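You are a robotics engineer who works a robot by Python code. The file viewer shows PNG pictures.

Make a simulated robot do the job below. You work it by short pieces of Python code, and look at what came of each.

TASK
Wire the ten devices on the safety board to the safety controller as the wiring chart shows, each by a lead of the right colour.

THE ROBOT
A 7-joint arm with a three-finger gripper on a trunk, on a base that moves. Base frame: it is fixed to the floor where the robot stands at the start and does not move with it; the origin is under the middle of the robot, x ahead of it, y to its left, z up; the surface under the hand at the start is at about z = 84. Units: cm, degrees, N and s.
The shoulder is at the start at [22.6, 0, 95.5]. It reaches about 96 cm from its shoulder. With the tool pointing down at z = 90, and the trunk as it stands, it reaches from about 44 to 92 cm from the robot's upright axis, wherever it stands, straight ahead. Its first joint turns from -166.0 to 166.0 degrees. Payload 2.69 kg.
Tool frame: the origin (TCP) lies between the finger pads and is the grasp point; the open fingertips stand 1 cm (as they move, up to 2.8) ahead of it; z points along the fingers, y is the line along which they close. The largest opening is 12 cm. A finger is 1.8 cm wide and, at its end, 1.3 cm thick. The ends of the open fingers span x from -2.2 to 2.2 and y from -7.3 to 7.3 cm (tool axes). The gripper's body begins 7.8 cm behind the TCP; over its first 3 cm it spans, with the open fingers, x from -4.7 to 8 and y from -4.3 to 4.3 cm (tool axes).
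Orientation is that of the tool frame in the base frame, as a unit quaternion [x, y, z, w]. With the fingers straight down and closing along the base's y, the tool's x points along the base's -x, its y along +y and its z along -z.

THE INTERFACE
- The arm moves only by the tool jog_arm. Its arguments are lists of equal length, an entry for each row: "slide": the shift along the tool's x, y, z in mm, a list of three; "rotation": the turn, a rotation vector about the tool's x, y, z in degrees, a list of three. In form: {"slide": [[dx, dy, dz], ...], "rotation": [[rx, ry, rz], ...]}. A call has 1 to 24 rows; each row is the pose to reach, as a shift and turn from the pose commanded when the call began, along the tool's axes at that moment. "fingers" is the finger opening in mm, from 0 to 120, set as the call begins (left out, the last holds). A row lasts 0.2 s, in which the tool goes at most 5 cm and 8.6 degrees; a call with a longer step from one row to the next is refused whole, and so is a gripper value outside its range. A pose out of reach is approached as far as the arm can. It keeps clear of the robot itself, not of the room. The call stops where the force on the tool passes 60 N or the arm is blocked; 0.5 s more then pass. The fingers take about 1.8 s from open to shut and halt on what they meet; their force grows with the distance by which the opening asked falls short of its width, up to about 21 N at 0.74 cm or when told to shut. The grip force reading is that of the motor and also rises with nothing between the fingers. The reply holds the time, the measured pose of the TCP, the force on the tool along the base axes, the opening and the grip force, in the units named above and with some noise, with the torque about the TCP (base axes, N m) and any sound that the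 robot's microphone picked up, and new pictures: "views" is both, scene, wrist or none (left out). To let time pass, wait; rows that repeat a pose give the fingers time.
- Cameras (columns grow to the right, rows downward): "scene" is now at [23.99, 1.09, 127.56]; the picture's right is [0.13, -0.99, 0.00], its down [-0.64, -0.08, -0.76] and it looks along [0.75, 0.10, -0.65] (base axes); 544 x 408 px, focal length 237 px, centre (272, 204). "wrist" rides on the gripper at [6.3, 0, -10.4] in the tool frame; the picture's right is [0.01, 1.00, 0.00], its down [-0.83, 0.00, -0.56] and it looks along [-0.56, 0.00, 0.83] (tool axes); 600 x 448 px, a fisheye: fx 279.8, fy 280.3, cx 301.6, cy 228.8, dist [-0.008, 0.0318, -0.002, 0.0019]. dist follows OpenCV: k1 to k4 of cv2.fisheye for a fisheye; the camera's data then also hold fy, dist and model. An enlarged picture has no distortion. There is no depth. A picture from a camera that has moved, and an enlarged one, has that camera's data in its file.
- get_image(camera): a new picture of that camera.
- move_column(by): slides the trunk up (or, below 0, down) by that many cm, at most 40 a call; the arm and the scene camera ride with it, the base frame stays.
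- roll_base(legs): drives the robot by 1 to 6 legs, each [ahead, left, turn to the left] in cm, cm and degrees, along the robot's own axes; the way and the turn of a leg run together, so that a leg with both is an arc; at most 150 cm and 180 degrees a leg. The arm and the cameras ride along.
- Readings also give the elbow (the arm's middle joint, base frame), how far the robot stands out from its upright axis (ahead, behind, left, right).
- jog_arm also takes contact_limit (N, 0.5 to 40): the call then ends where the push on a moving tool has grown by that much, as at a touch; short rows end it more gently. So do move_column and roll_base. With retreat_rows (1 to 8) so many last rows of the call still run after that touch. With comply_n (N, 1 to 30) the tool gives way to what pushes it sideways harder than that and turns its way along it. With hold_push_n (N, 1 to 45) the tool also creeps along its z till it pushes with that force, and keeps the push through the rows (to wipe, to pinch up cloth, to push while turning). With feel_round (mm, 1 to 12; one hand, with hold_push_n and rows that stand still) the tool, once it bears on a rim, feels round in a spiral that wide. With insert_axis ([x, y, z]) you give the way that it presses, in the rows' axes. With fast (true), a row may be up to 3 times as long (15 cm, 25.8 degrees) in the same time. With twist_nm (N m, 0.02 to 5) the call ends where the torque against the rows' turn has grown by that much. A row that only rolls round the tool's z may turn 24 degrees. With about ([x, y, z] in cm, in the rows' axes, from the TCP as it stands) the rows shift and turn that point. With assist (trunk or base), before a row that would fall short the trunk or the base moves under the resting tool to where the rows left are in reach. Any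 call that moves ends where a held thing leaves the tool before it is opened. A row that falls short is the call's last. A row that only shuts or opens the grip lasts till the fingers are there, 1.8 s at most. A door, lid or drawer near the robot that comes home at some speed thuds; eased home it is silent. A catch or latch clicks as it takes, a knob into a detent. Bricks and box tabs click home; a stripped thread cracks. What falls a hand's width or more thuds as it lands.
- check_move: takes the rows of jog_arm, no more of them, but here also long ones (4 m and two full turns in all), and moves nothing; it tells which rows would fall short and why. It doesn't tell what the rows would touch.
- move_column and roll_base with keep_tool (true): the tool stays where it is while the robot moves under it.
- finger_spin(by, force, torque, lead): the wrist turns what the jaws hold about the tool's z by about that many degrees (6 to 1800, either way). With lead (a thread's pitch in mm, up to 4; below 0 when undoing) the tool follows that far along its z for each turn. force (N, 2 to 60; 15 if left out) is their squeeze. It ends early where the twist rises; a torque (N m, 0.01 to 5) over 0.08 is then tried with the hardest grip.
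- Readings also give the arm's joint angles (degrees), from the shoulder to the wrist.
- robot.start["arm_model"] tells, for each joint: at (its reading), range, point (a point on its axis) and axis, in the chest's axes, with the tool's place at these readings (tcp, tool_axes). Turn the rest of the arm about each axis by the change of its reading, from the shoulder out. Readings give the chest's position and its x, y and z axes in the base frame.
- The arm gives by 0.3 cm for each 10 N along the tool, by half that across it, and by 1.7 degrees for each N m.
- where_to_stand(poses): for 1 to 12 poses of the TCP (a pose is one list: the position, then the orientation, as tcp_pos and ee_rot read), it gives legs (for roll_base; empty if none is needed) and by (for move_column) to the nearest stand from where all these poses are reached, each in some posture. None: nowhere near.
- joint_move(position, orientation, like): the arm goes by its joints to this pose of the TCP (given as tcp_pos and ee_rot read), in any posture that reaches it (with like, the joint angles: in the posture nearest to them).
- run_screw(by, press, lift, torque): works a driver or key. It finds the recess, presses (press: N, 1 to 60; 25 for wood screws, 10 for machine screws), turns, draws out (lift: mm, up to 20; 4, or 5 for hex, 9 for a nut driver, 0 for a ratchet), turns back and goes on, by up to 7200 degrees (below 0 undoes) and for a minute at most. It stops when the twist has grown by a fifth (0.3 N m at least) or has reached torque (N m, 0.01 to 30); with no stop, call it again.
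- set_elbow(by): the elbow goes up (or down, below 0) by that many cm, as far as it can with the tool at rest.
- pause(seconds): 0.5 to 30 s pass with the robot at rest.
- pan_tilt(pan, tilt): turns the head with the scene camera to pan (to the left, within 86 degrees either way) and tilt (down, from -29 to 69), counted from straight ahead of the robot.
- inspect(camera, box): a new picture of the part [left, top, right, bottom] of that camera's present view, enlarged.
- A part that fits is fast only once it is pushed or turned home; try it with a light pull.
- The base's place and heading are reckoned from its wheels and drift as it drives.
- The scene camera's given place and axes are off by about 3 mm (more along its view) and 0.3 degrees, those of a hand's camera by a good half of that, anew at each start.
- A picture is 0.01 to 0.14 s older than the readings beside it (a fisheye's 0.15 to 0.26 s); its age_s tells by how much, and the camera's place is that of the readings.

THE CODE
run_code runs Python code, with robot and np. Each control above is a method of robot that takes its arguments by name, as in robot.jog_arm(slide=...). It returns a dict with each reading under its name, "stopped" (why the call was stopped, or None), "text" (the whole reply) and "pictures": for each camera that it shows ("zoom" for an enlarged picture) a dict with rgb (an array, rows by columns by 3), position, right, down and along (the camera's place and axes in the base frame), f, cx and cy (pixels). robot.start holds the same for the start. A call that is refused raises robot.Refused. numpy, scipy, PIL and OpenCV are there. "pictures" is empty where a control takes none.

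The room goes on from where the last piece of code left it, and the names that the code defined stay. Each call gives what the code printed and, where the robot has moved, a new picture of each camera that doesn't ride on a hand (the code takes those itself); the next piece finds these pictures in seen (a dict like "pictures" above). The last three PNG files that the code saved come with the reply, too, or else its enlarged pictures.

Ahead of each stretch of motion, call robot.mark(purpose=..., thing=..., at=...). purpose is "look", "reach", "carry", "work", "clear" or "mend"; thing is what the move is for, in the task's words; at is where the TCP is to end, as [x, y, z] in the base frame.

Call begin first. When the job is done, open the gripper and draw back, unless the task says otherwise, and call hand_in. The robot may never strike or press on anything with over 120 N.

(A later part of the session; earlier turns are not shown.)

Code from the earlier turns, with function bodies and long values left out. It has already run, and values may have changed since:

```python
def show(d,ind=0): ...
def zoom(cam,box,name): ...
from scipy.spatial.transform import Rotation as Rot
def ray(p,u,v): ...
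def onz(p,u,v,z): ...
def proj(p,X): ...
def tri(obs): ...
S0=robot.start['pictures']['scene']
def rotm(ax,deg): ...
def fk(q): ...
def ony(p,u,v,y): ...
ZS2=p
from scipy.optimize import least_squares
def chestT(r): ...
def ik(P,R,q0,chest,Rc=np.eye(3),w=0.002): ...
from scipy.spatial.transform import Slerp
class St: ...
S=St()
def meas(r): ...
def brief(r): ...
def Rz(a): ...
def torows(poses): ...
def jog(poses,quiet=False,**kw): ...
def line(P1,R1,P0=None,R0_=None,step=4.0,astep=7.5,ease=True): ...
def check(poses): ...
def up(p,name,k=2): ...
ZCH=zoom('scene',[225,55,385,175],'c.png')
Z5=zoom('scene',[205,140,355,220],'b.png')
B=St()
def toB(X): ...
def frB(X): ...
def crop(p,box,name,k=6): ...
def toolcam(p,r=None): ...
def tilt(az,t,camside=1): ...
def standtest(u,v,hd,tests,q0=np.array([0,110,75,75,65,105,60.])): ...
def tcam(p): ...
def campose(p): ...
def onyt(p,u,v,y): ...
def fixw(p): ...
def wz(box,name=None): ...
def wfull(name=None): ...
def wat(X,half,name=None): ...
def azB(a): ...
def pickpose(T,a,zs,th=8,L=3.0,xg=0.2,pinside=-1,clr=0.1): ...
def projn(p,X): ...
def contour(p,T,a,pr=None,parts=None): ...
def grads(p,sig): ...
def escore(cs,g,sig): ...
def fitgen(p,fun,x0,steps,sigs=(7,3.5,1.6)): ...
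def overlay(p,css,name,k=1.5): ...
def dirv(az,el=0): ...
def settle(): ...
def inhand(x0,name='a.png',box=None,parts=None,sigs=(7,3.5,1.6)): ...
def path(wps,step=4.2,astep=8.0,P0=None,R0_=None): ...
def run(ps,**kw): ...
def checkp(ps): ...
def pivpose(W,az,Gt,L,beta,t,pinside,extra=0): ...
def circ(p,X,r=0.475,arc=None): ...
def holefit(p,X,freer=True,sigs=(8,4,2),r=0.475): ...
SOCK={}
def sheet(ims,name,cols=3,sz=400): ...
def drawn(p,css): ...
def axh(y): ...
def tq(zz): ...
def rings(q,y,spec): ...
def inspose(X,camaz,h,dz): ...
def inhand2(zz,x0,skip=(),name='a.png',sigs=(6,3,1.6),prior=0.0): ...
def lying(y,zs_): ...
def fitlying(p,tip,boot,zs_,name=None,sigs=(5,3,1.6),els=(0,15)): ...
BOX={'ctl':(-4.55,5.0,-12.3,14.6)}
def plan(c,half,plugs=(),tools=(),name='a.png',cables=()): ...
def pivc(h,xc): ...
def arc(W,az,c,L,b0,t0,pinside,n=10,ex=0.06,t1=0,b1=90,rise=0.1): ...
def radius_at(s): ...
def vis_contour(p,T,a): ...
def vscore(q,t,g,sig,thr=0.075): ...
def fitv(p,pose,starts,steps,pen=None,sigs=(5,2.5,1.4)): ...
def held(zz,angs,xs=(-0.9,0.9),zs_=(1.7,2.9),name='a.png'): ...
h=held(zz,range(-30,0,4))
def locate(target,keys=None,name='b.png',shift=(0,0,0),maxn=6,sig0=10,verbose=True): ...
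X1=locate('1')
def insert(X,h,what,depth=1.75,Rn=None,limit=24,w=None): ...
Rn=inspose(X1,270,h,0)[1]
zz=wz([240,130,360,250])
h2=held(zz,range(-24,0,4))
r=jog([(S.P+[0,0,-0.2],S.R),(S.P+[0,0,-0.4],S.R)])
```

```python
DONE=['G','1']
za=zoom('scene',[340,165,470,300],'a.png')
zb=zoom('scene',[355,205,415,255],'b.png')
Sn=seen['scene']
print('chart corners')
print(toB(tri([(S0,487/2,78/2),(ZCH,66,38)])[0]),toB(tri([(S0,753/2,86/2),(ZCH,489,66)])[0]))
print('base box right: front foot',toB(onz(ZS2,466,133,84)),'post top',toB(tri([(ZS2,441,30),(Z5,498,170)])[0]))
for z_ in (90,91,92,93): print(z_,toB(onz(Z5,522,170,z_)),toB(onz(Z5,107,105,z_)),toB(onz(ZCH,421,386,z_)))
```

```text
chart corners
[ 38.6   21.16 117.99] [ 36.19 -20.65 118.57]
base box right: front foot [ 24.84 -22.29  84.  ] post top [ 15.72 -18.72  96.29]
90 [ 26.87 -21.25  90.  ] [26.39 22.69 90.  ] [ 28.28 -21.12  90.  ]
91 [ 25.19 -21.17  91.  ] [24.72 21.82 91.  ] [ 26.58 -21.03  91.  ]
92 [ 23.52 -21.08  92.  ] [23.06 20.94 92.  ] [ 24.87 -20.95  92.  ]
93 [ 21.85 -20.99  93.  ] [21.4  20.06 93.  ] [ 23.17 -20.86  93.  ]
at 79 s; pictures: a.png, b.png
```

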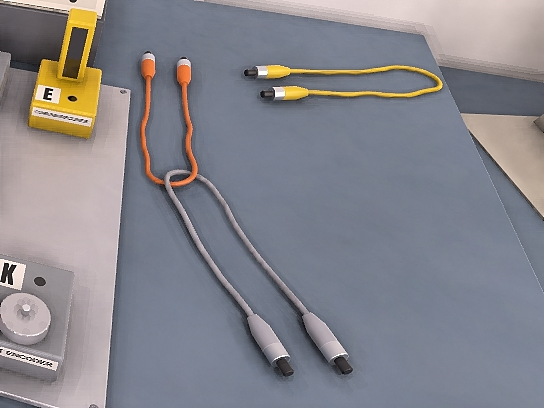

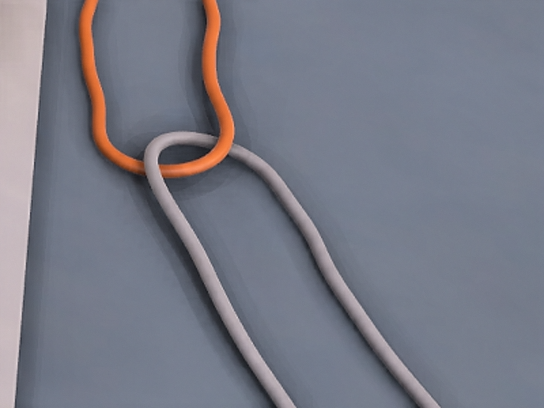

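```python
def release(thing,up_=6.5,op=27):
    robot.mark(purpose='clear',thing=thing,at=(S.P+[0,0,up_]).tolist())
    return jog([(S.P+[0,0,0.5],S.R)],fingers=op,quiet=True)
def resync():
    r=settle();w=wfull();P,R=meas(r)
    S.P=(2*w['P']+P)/3;S.R=Rot.from_matrix([w['R'],w['R'],R]).mean().as_matrix();return w
release('orange lead, plug in port 1',12)
ps=path([(S.P+[0,0,6]+B.R@[0,0.8,0],S.R),(frB([3,7,103]),tilt(245,0,1)),(frB([3,-2,104]),tilt(215,0,1))])
print(len(ps),checkp(ps))
r=run(ps)
robot.mark(purpose='reach',thing='second orange lead, first plug',at=frB([25.6,-27.4,87.2]).tolist())
r=robot.roll_base(legs=[[10.2,0,-14.4]]);print(r['text'])
w=resync();up(w,'a.png');print(toB(S.P))
```

```text
10 every row is in reach
t 81.8 stop None P [ 78.19   6.45 104.04] err [-0.01 -0.14  0.04] rerr [-0.06 -0.25  0.16] F [-0.1, 0.5, 0.4] T [0.0, 0.0, 0.0] w 2.69 0.0 q [-47.9, 109.5, 76.4, 76.8, 73.5, 106.8, 121.6]
   > joints allow a turn about the tool's z of: [50.0, -300.0]
time: 83.6
tcp_pos: [87.12, -14.75, 104.08]
ee_rot: [-0.089, 0.996, -0.001, 0.0]
wrist_force: [0.5, 0.5, -0.5]
ft_torque: [0.0, 0.0, -0.01]
grip_width: 2.69
finger_force: 0.0
joint angles: [-47.7, 109.6, 76.5, 76.5, 73.4, 107.1, 121.6]
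elbow: [61.76, 8.71, 116.26]
trunk travel left (down, up): [-60.9, 0.4]
robot x, y, heading: [10.08, -1.26, -14.5]
stands out: [83.1, 30.6, 30.6, 30.6]
chest position: [22.12, -4.5, 103.22]
chest axes: [[0.9679, -0.2512, 0.0002], [0.2512, 0.9679, 0.0], [-0.0002, 0.0001, 1.0]]
head pan, tilt: [7.4, 40.6]
[ 15.79 -21.4  104.1 ]
at 84 s; pictures: scene, a.png
```

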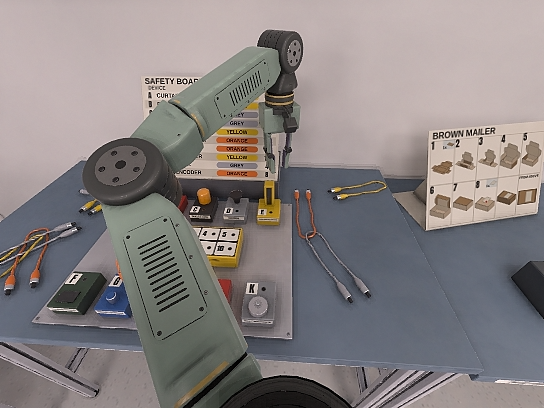

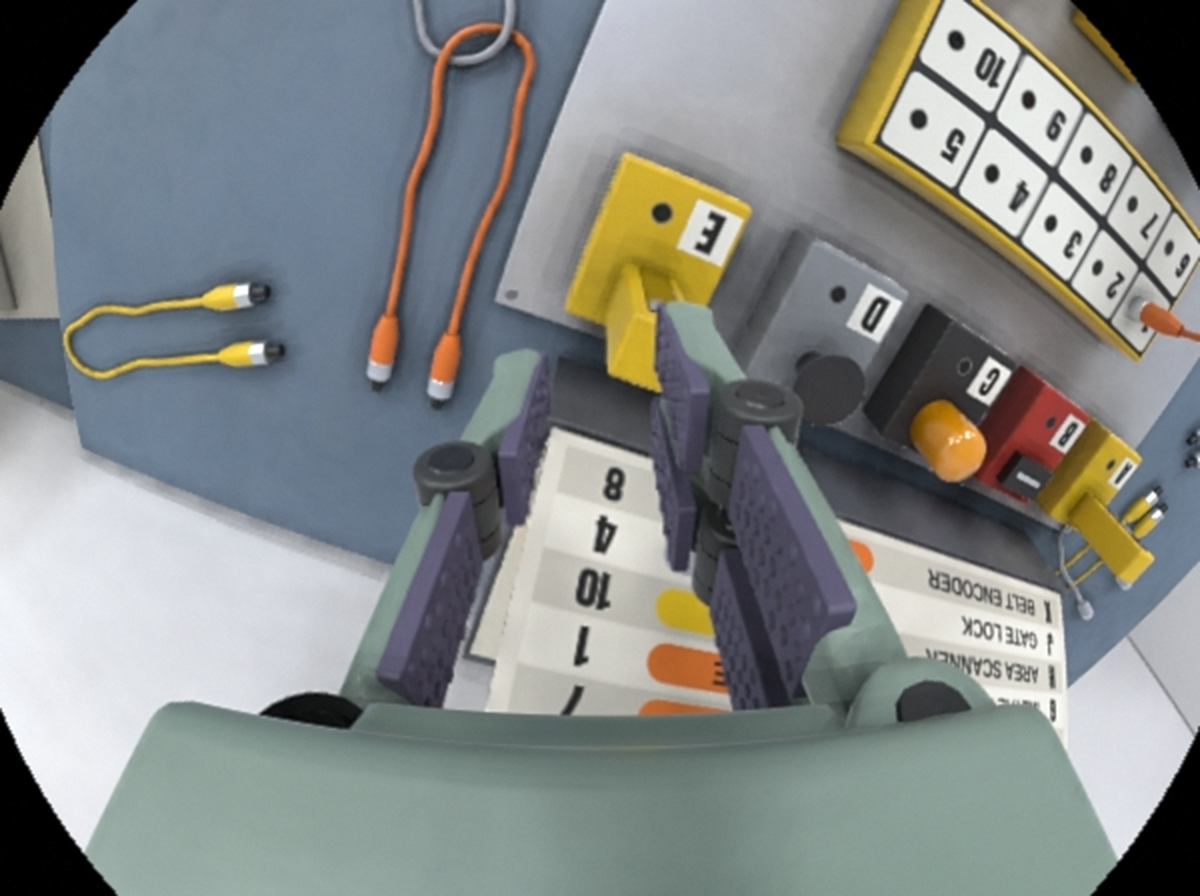

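```python
def register(w,clicks,name='b.png'):
    got=[];ims=[]
    for k,uv in clicks.items():
        c=np.array(uv)/2;c2=np.clip(c,35,[565,413]);zq=wz([c2[0]-35,c2[1]-35,c2[0]+35,c2[1]+35])
        X,rr,sc=holefit(zq,onz(w,*c,SOCK[k][2]),sigs=(6,3,2),r=0.46);ok=abs(rr-.462)<.03 and sc>.3
        ims.append(drawn(zq,[circ(zq,X,rr)]));print(k,toB(X)-SOCK[k],round(rr,3),round(sc,2),ok)
        if ok: got.append((k,X,np.array(zq['position'])))
    def f(y):
        e=[]
        for k,X,o in got:
            Y=Rz(y[3])@B.R@SOCK[k]+B.o+y[:3];d=(X-o)/np.linalg.norm(X-o);v=Y-o;e+=list(v-(v@d)*d)
        return e
    s=least_squares(f,np.zeros(4));print('shift',s.x,'rms',np.sqrt(np.mean(s.fun**2)))
    if name: sheet(ims,name,cols=4,sz=220)
    return s.x
y=register(w,{'E':(661,212),'D':(838,294),'C':(964,367),'5':(918,119),'10':(956,40),'4':(991,173),'9':(1029,99),'3':(1050,223),'8':(1087,155),'2':(1098,268)})
B.o=B.o+[y[0],y[1],0];B.R=Rz(y[3])@B.R
z=wz([175,145,255,225]);T0=onz(w,437/2,403/2,84.75);B0=onz(w,451/2,336/2,84.75)
t_=projn(z,np.array([T0,B0]));T,a=fitlying(z,t_[0],t_[1],84.0,'a.png',els=(0,),sigs=(10,5,2))
```

```text
E [ 0.15 -0.11  0.  ] 0.462 0.48 True
D [ 0.17 -0.09  0.  ] 0.461 0.48 True
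C [ 0.21 -0.01  0.  ] 0.491 0.4 True
5 [ 0.14 -0.18  0.  ] 0.464 0.5 True
10 [ 0.15 -0.17  0.  ] 0.464 0.53 True
4 [ 0.15 -0.19  0.  ] 0.466 0.53 True
9 [ 0.16 -0.17  0.  ] 0.463 0.58 True
3 [ 0.16 -0.2   0.  ] 0.469 0.54 True
8 [ 0.17 -0.19  0.  ] 0.459 0.55 True
2 [ 0.17 -0.22  0.  ] 0.473 0.52 True
shift [ 0.12 -0.17 -0.01  0.1 ] rms 0.026897171840196004
tip [ 28.3  -27.5   84.74] boot [ 23.2  -27.64  84.78] az 1.7 el 0.5 score 0.367
at 84 s; pictures: b.png, a.png
```

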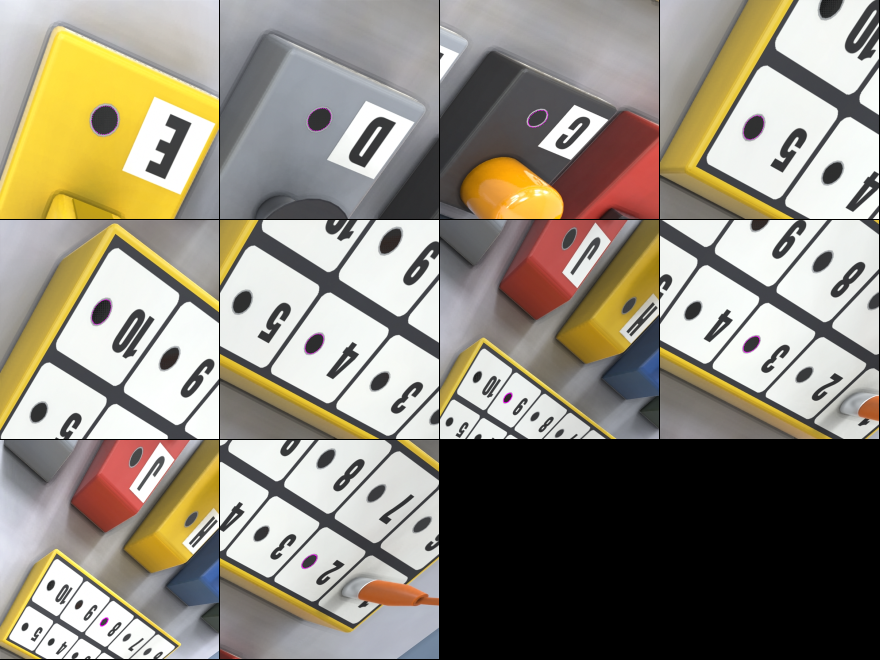

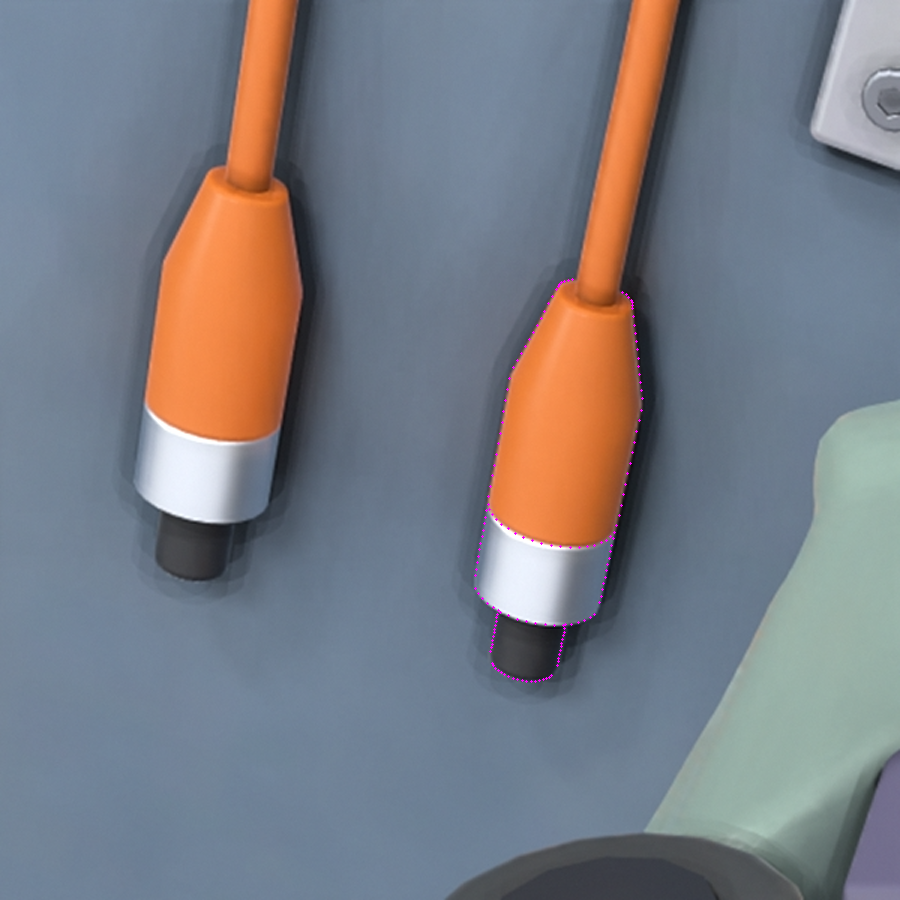

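```python
P,R,g=pickpose(T,a,84.0,th=8,L=3.0,xg=0.25,pinside=-1,clr=0.1)
ps=path([(P+B.R@[-3,0,12],R),(P+[0,0,4],R),(P+[0,0,0.8],R)]);print(checkp(ps+[(P,R)]))
r=run(ps,quiet=True) if False else run(ps)
r=jog(line(P,R,step=0.4),contact_limit=4,quiet=True)
r=jog([(S.P,S.R)],fingers=12)
def standard_inhand(pinside,ang=82,name='a.png'):
    zz=wz([240,135,360,255] if pinside<0 else [235,115,365,245]);q=tq(zz)
    def pose(y):
        a=axh(y);return np.array(y[:3])+3*a,a
    st=[[pinside*x,0,z,pinside*an,0] for an in (ang-8,ang,ang+6) for x in np.arange(-1.0,1.21,0.1) for z in (2.2,2.5)]
    y,sc=fitv(q,pose,st,[.1,.04,.2,3,1],pen=lambda y:0.02*(y[4]/3)**2+0.02*((y[1])/.1)**2)
    T,a=pose(y);h=np.r_[T,y[3:]]
    if name: overlay(q,[{0:vis_contour(q,T,a)[0]}],name)
    print('held: tip',T,'angle',y[3:],'G3',y[:3],'score',round(sc,3));return h,zz
h,zz=standard_inhand(-1)
```

```text
every row is in reach
t 85.9 stop None P [ 95.12 -22.56  87.87] err [ 0.04  0.1  -0.11] rerr [ 0.24 -0.07  0.2 ] F [0.3, -0.3, 0.7] T [0.0, -0.02, -0.01] w 2.69 0.0 q [-36.8, 97.2, 87.6, 72.2, 89.4, 88.7, 138.4]
   > joints allow a turn about the tool's z of: [30.0, -310.0]
t 88.1 stop None P [ 95.13 -22.32  87.18] err [0.05 0.34 0.  ] rerr [ 0.14 -0.06  0.08] F [0.1, 0.0, -1.0] T [0.0, 0.01, 0.02] w 1.5 6.1 q [-37.0, 96.7, 87.9, 72.5, 89.7, 88.2, 138.3]
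   > mean force: [0.06, -0.08, -0.19]
   > joints allow a turn about the tool's z of: [30.0, -310.0]
held: tip [-3.06 -0.01  2.91] angle [-82.07  -0.16] G3 [-0.08 -0.    2.5 ] score 0.865
at 88 s; pictures: scene, a.png
```

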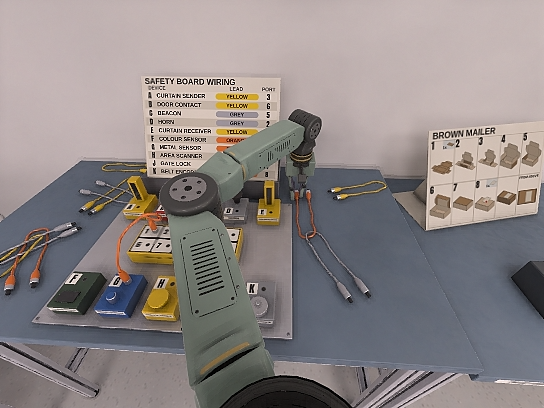

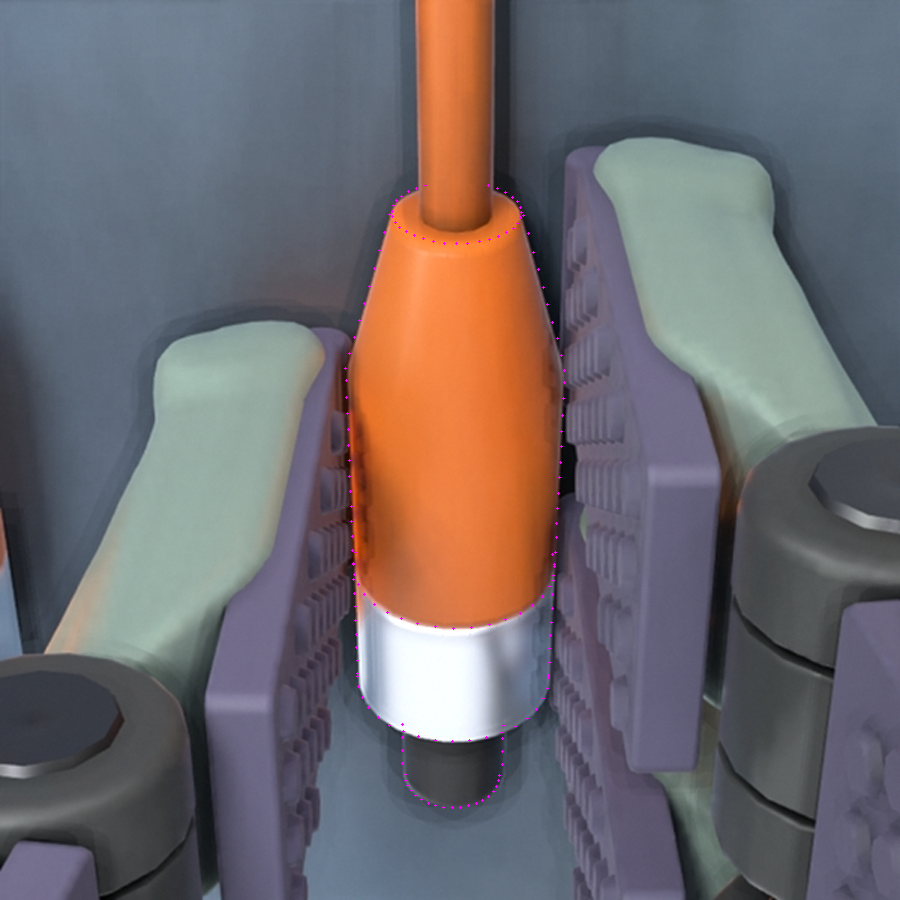

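```python
BOX['ctl']=(-4.63,5.13,-12.17,14.6)
def prepivot(Wb,az,h,pinside,gap=0.6,b0=34,xc=0.68):
    c,s=pivc(h,pinside*xc);t0=b0-(90-abs(h[3]))
    return pivpose(frB(Wb)-gap*(B.R@dirv(az)),az,c,s,b0,t0,pinside)
def dopivot(Wb,az,h,pinside,off,what,b0=34,xc=0.68,b1=88,t1=0,limit=8):
    """off: board-frame offset of the things as the camera sees them, less the camera-minus-commanded offset"""
    c,s=pivc(h,pinside*xc);t0=b0-(90-abs(h[3]));W=frB(np.array(Wb)+off)
    ps=[pivpose(W-0.25*(B.R@dirv(az)),az,c,s,b0,t0,pinside)]+arc(W,az,c,s,b0,t0,pinside,b1=b1,t1=t1)
    robot.mark(purpose='work',thing=what+': stand it upright in the grip',at=ps[-1][0].tolist())
    r=jog(ps,contact_limit=limit);S.piv=(W,az);return r
def cmdoff(key,**kw):
    X=locate(key,**kw);w=wfull();o=toB(X)-SOCK[key]-B.R.T@(w['P']-S.P);print('commanded offset',o);return o
def rots(R1,fr):
    sl=Slerp([0,1],Rot.from_matrix([S.R,R1]));return [sl(f).as_matrix() for f in fr]
Wb=[0.25,-12.17,87.87]
Ph,Rh=prepivot(Wb,90,h,-1)
Rs=rots(Rh,[.02,.35,.75,.98])
ps=path([(S.P+B.R@[-0.8,-0.3,4],Rs[0]),(frB([14,-30,97]),Rs[1]),(frB([3,-23,97]),Rs[2]),(Ph+B.R@[0,-1.2,1.8],Rs[3]),(Ph,Rh)],step=3.6)
print(len(ps),checkp(ps))
robot.mark(purpose='carry',thing='second orange lead, first plug',at=Ph.tolist())
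r=run(ps);settle()
h,zz=standard_inhand(-1)
off=cmdoff('10',keys=['5','10','E','K','D','J'],maxn=5)
w=wfull('c.png')
```

```text
14 every row is in reach
t 91.4 stop None P [73.29 -5.19 91.47] err [-0.09  0.15 -0.03] rerr [0.07 0.25 0.29] F [-0.1, 0.4, 0.1] T [0.02, -0.02, 0.01] w 1.53 6.0 q [-85.7, 90.8, 76.3, 112.4, 62.0, 88.1, 56.0]
   > joints allow a turn about the tool's z of: [120.0, -110.0]
held: tip [-3.13 -0.01  3.  ] angle [-83.03  -0.31] G3 [-0.15  0.01  2.63] score 0.837
   5 [0.04 0.07 0.  ] 0.455 0.31 False
   10 [0.13 0.55 0.  ] 0.484 0.18 False
   E [0.06 0.15 0.  ] 0.459 0.45 True
   K [-0.09  0.11  0.  ] 0.464 0.4 True
   D [0.07 0.12 0.  ] 0.458 0.49 True
   J [-0.05  0.09  0.  ] 0.46 0.41 True
offset of 10 [-0.01  0.1   0.05] from ['E', 'K', 'D', 'J']
commanded offset [-0.16 -0.07  0.08]
at 93 s; pictures: scene, a.png, b.png, c.png
```

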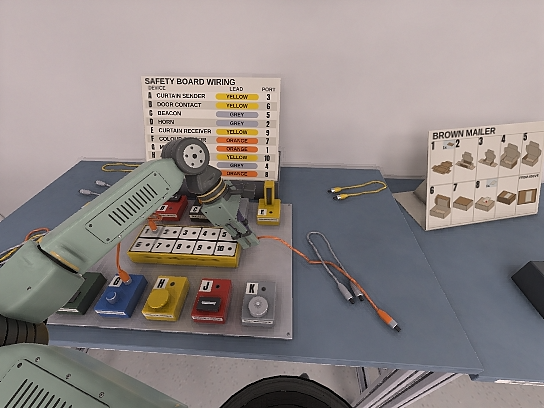

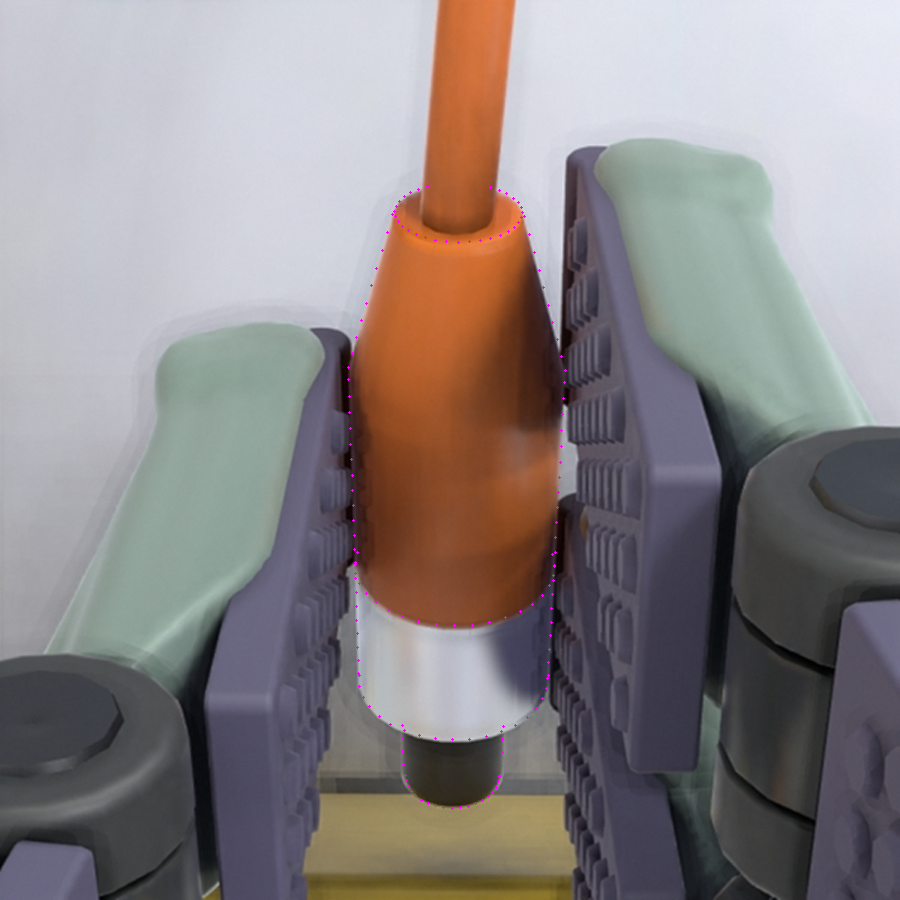

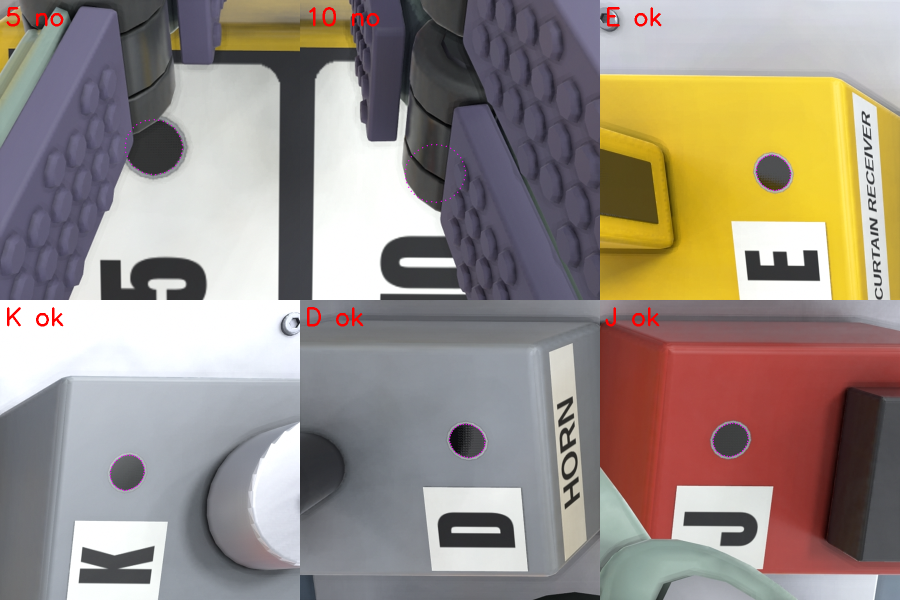

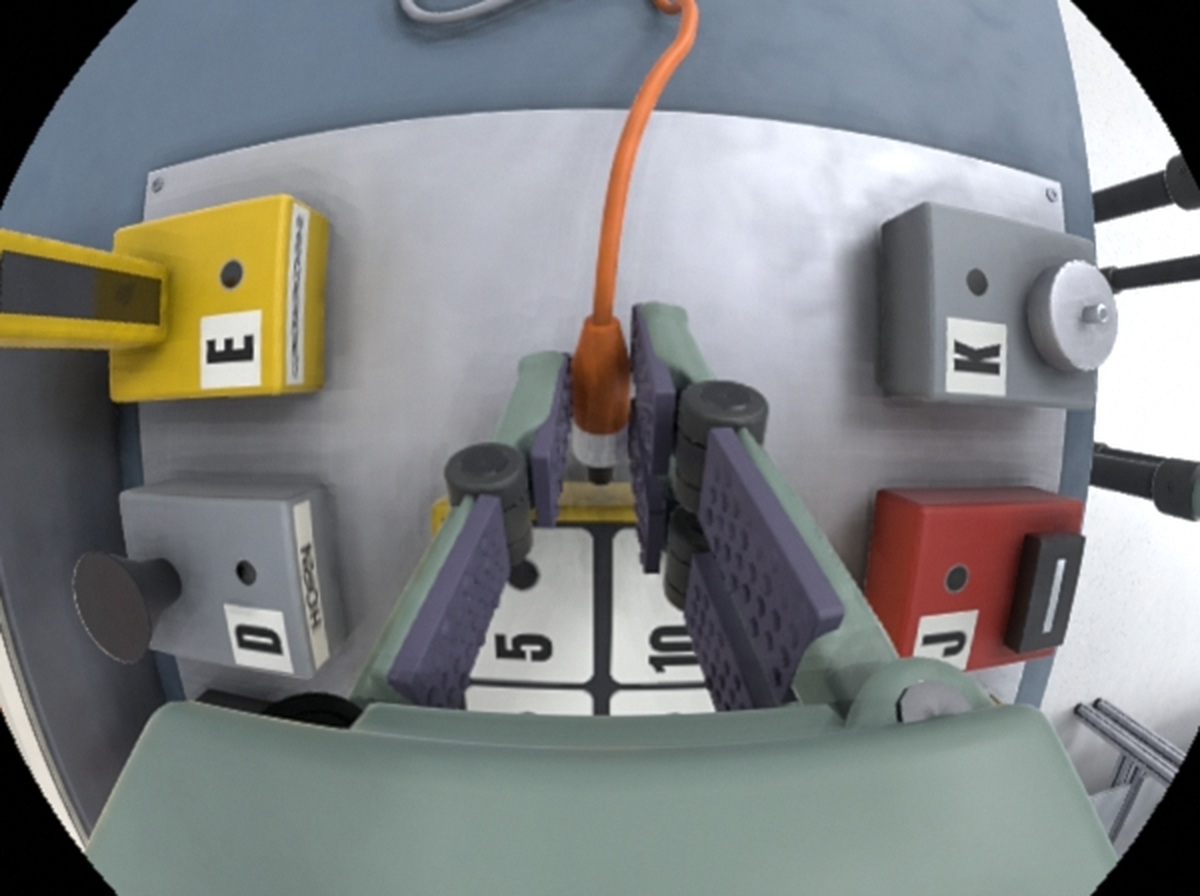

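```python
za=zoom('scene',[270,215,420,345],'a.png')
zb=zoom('scene',[300,245,370,305],'b.png')
for uv in [(399,331),(379,311),(352,302),(361,299),(311,233)]: print(toB(onz(seen['scene'],*uv,84.7)))
```

```text
[-17.69 -47.11  84.7 ]
[-13.78 -44.25  84.7 ]
[-12.07 -38.86  84.7 ]
[-11.26 -41.01  84.7 ]
[  8.07 -31.23  84.7 ]
at 93 s; pictures: a.png, b.png
```

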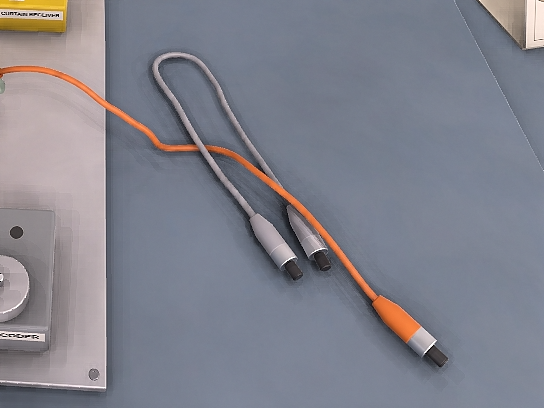

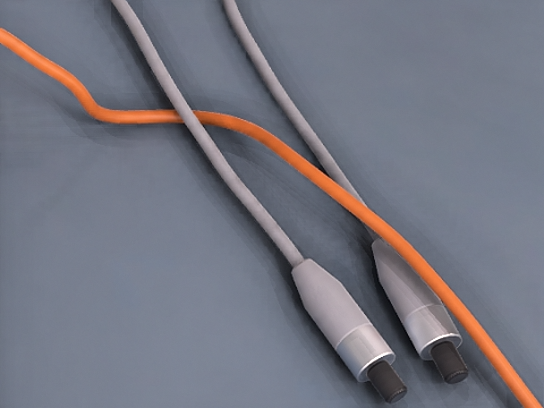

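```python
h=np.array([-3.09,0,2.95,-82.5,0])
r=dopivot(Wb,90,h,-1,off,'second orange lead, first plug');settle()
zz=wz([240,130,360,250]);h=held(zz,range(-28,16,4),xs=(-1.1,0.5))
```

```text
t 96.0 stop None P [73.31 -4.09 92.96] err [-0.11  0.12 -0.14] rerr [-0.01 -0.16  0.21] F [-0.4, -1.5, 0.6] T [-0.05, 0.0, 0.01] w 1.46 6.4 q [-79.9, 105.2, 78.2, 117.1, 71.2, 93.0, 46.3]
   > joints allow a turn about the tool's z of: [130.0, -60.0]
held: tip [ 0.01 -0.02  4.57] angle [-3.85 -0.82] G3 [0.21 0.02 1.58] score 0.413
at 98 s; pictures: scene, a.png
```

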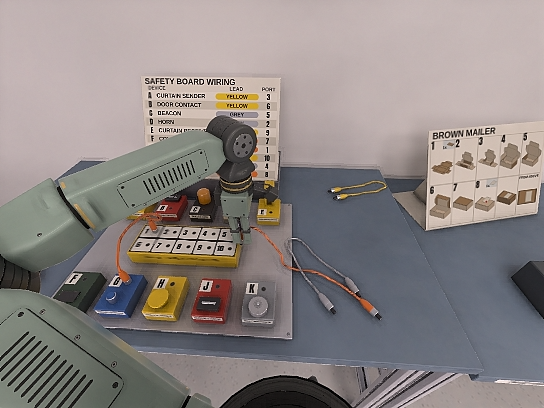

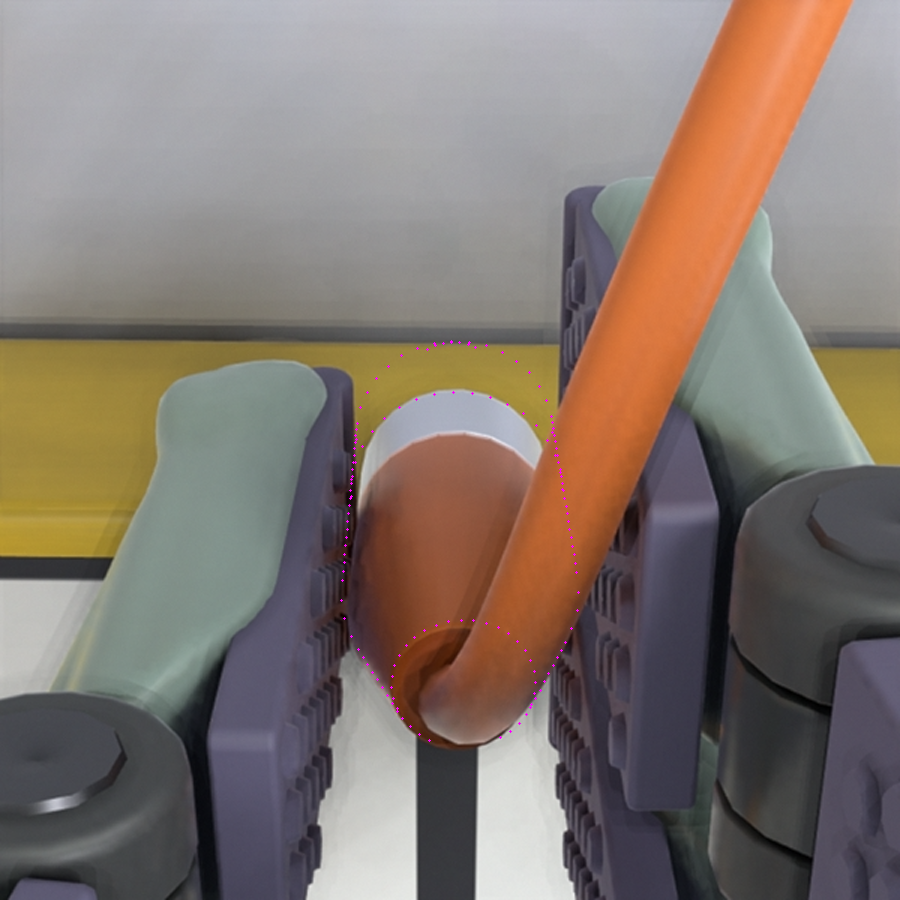

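```python
h=np.array([-0.7,0,4.95,-8,0])
X8=frB(SOCK['8'])
Ph,Rh=inspose(X8,255,h,2.4)
Rs=rots(Rh,[.05,.5])
ps=path([(S.P+B.R@[0,-0.4,3.0],Rs[0]),(frB([-0.5,-8,105]),Rs[1]),(frB([-1,4,109]),Rh)],step=3.0)
print(len(ps),checkp(ps))
robot.mark(purpose='carry',thing='second orange lead, first plug to port 8',at=inspose(X8,255,h,-1.1)[0].tolist())
r=run(ps,fingers=0)
za=zoom('scene',[190,190,380,335],'a.png')
```

```text
10 every row is in reach
t 104.1 stop None P [ 75.36  12.99 109.05] err [-0.11 -0.05  0.05] rerr [ 0.41 -0.14  0.15] F [0.2, -0.5, 0.1] T [0.01, -0.01, -0.01] w 1.46 18.4 q [-87.7, 111.2, 68.2, 84.2, 61.1, 113.0, 92.7]
   > joints allow a turn about the tool's z of: [80.0, 0.0]
at 105 s; pictures: scene, a.png
```

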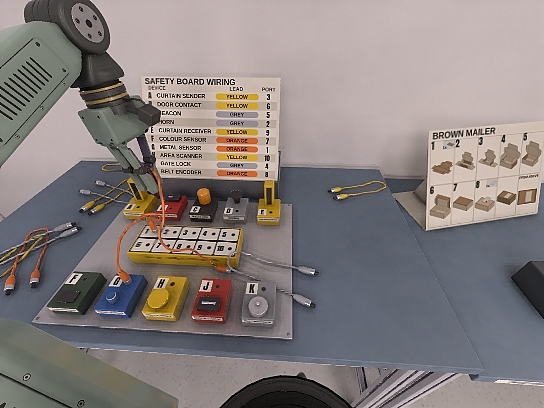

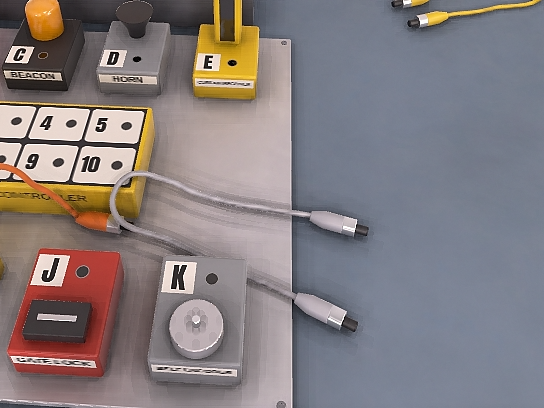

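```python
ps=path([(Ph+B.R@[0,-2.0,6],Rh),(Ph,Rh)],step=2.5)
r=run(ps);settle()
zz=wz([240,130,360,250]);h=held(zz,range(-20,6,3),xs=(-0.8,0.1),zs_=(1.8,2.4))
X8=locate('8')
za=zoom('scene',[150,190,340,335],'c.png')
```

```text
t 107.1 stop None P [73.6   9.6  96.09] err [-0.13  0.21 -0.03] rerr [ 0.09 -0.06  0.12] F [-0.2, 0.2, -0.4] T [-0.03, 0.01, -0.01] w 1.46 19.1 q [-92.4, 101.5, 75.1, 103.8, 66.9, 100.8, 84.8]
   > joints allow a turn about the tool's z of: [90.0, -70.0]
held: tip [0.08 0.   4.96] angle [ 1.12 -0.37] G3 [0.02 0.02 1.96] score 0.389
   8 [0.06 0.12 0.  ] 0.458 0.37 True
   3 [0.03 0.11 0.  ] 0.46 0.43 True
   7 [0.13 0.09 0.  ] 0.422 0.28 False
   9 [0.05 0.17 0.  ] 0.46 0.46 True
   2 [-0.17  0.56  0.  ] 0.391 0.16 False
   4 [0.01 0.16 0.  ] 0.46 0.45 True
   H [-0.05  0.14  0.  ] 0.46 0.45 True
   6 [0.14 0.04 0.  ] 0.437 0.33 False
   10 [0.03 0.21 0.  ] 0.461 0.46 True
offset of 8 [ 0.05  0.14 -0.03] from ['8', '3', '9', '4', 'H', '10']
at 108 s; pictures: scene, a.png, b.png, c.png
```

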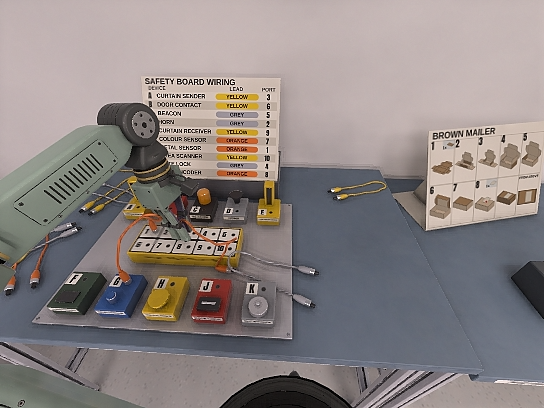

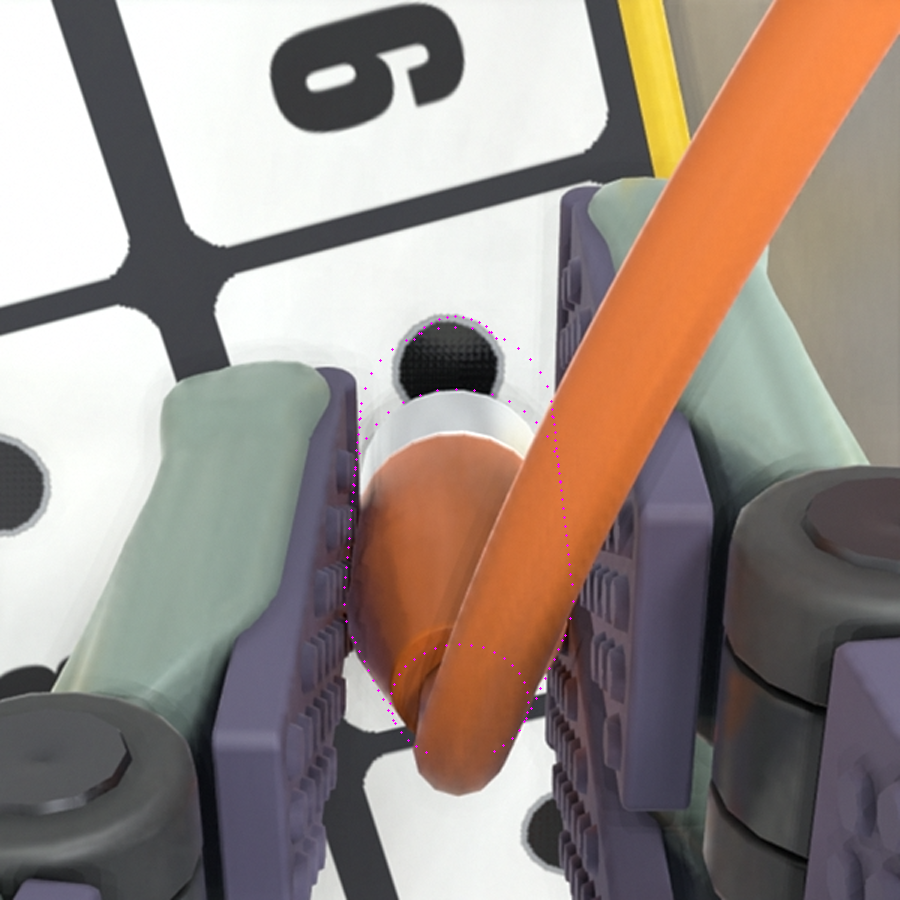

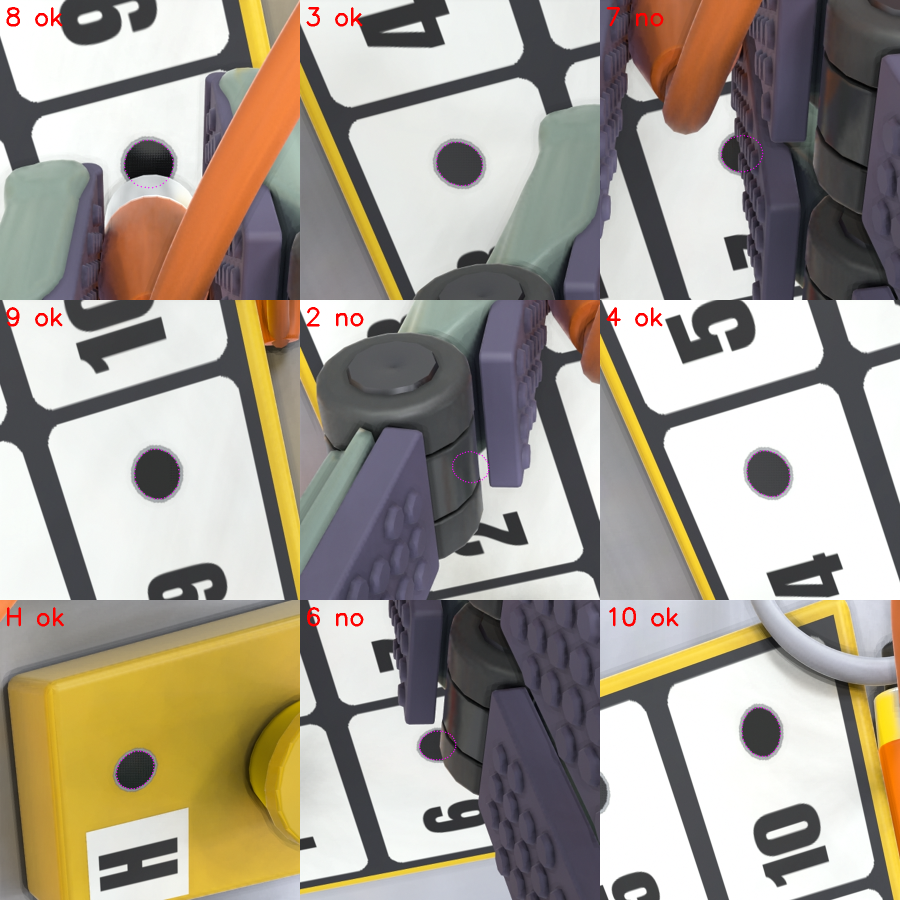

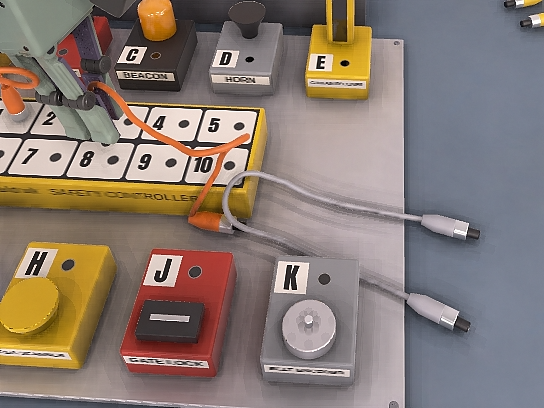

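```python
def heldhint(zz,c1,c2,end,z0=2.05,name='a.png',k=1.5,refine=True):
    q=tq(zz)
    def pose(y):
        a=axh(y);return np.array(y[:3])+3*a,a
    def tops(y):
        T,a=pose(y);e1=np.cross([0,1,0],a);e1/=np.linalg.norm(e1)
        return projn(q,np.array([T-s*a+r*e1 for s,r in[(1.1,.745),(2.21,.75),(5.09,.42)]]))[:,1]*k
    tg=np.array([c1,c2,end if end else np.nan],float)
    def f(v):
        e=(tops([v[0],0.02,v[1],v[2],0])-tg)/1.5;return np.r_[e[~np.isnan(e)],(v[1]-z0)/0.12]
    s=least_squares(f,[-0.3,z0,-5]);y=np.array([s.x[0],0.02,s.x[1],s.x[2],0]);print('hint fit',y,s.fun)
    if refine:
        y0=y.copy()
        y,sc=fitv(q,pose,[y,y+[0.05,0,-0.12,0,0],y+[-0.05,0,0.12,0,0]],[.1,.06,.3,3,1.5],pen=lambda y:0.02*(y[4]/3)**2+0.01*((y[1]-.02)/.1)**2+0.01*((y[2]-y0[2])/.2)**2,sigs=(3,2,1.3))
    T,a=pose(y);h=np.r_[T,y[3:]]
    if name: overlay(q,[{0:vis_contour(q,T,a)[0]}],name)
    print('held: tip',T,'angle',y[3:],'G3',y[:3]);return h
h=heldhint(zz,391,433,628)
```

```text
hint fit [-0.28  0.02  2.05 -7.66  0.  ] [ 0.01 -0.01  0.    0.  ]
held: tip [-0.7  -0.01  5.1 ] angle [-7.1  -0.77] G3 [-0.33  0.03  2.13]
at 108 s; pictures: a.png
```

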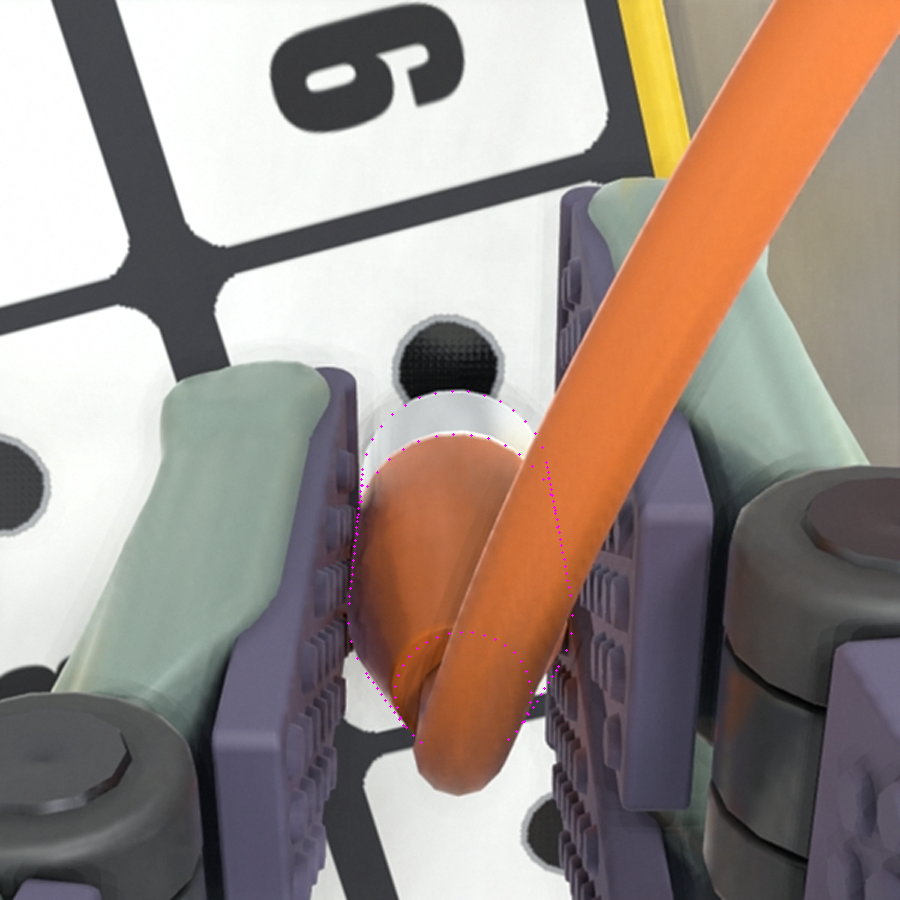

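```python
w=wfull('a.png')
zs=zoom('scene',[200,248,252,288],'b.png')
```

```text
at 108 s; pictures: a.png, b.png
```

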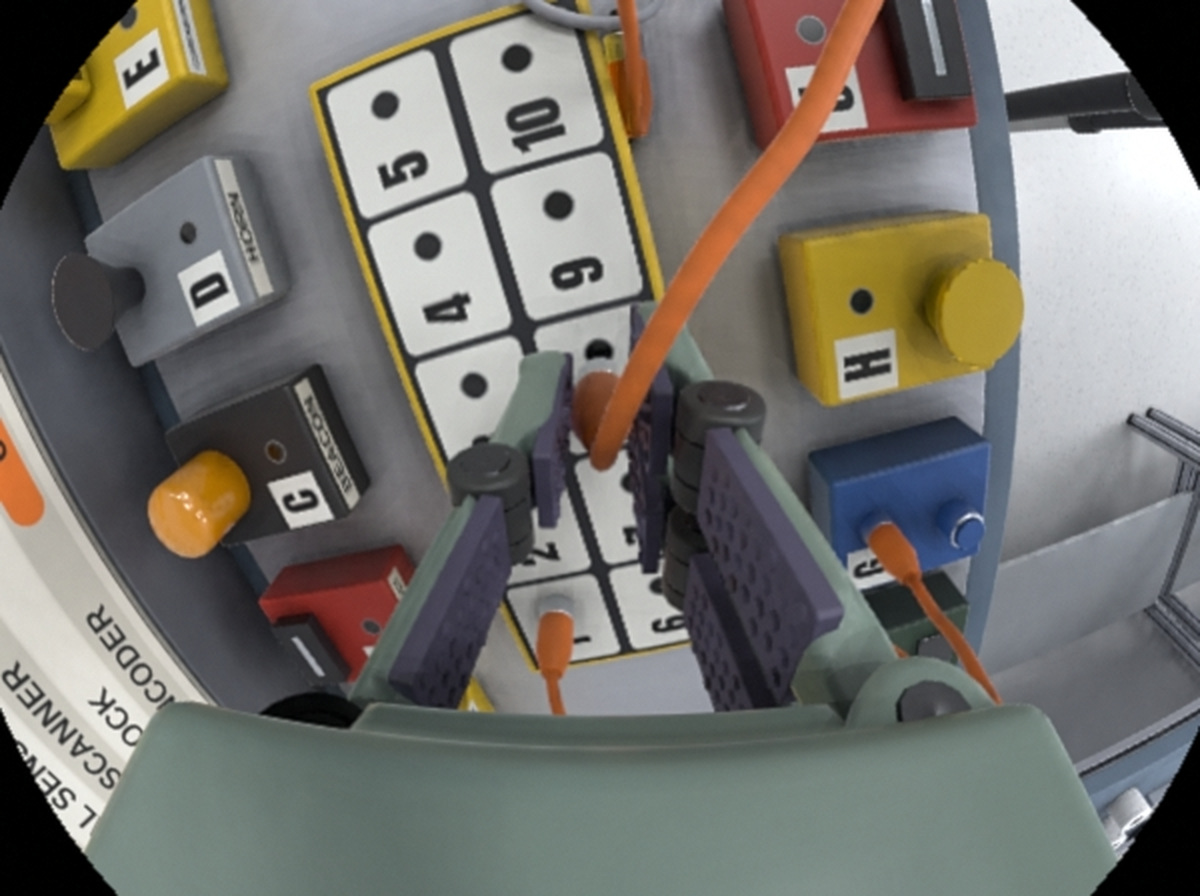

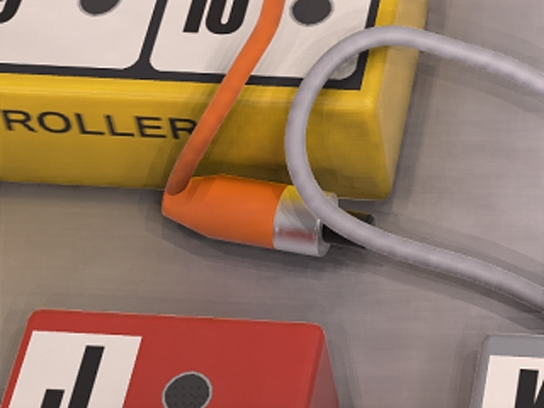

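```python
Rn=inspose(X8,255,h,0)[1]
r,snap=insert(X8,h,'second orange lead: plug into port 8',Rn=Rn,depth=2.05,limit=28)
```

```text
hole minus tip [ 0.05  0.   -2.27]
t 110.5 stop None P [73.66  9.56 92.45] err [-0.15  0.28  0.65] rerr [ 0.06 -0.21  0.22] F [0.0, 0.8, 14.5] T [0.03, 0.0, 0.04] w 1.46 19.9 q [-92.3, 99.4, 78.5, 106.1, 70.6, 98.3, 84.0]
   > joints allow a turn about the tool's z of: [90.0, -100.0]
   > heard: snap
depth 1.4 SNAP
at 111 s; pictures: scene
```

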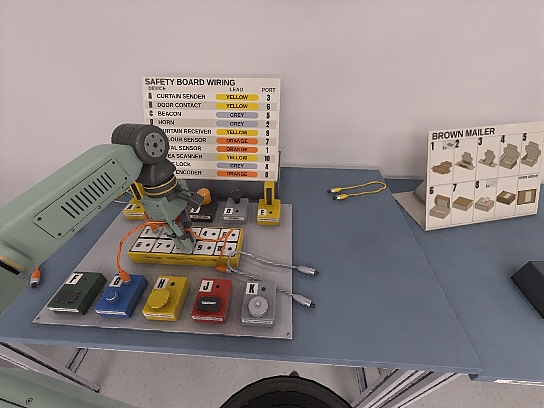

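```python
DONE.append('8')
release('second orange lead, plug in port 8',10)
ps=path([(S.P+[0,0,5.5],S.R),(S.P+B.R@[-1.5,-0.5,10.5],tilt(245,0,1))]);r=run(ps);settle()
w=wfull('a.png');zs=zoom('scene',[170,205,270,295],'b.png')
```

```text
t 112.5 stop None P [ 72.07   9.2  102.94] err [-0.17  0.14  0.14] rerr [ 0.21 -0.15  0.27] F [0.3, 0.6, -1.0] T [-0.03, -0.02, 0.01] w 2.73 0.0 q [-93.5, 108.0, 67.9, 105.9, 66.2, 105.0, 91.4]
   > joints allow a turn about the tool's z of: [80.0, -30.0]
at 113 s; pictures: scene, a.png, b.png
```

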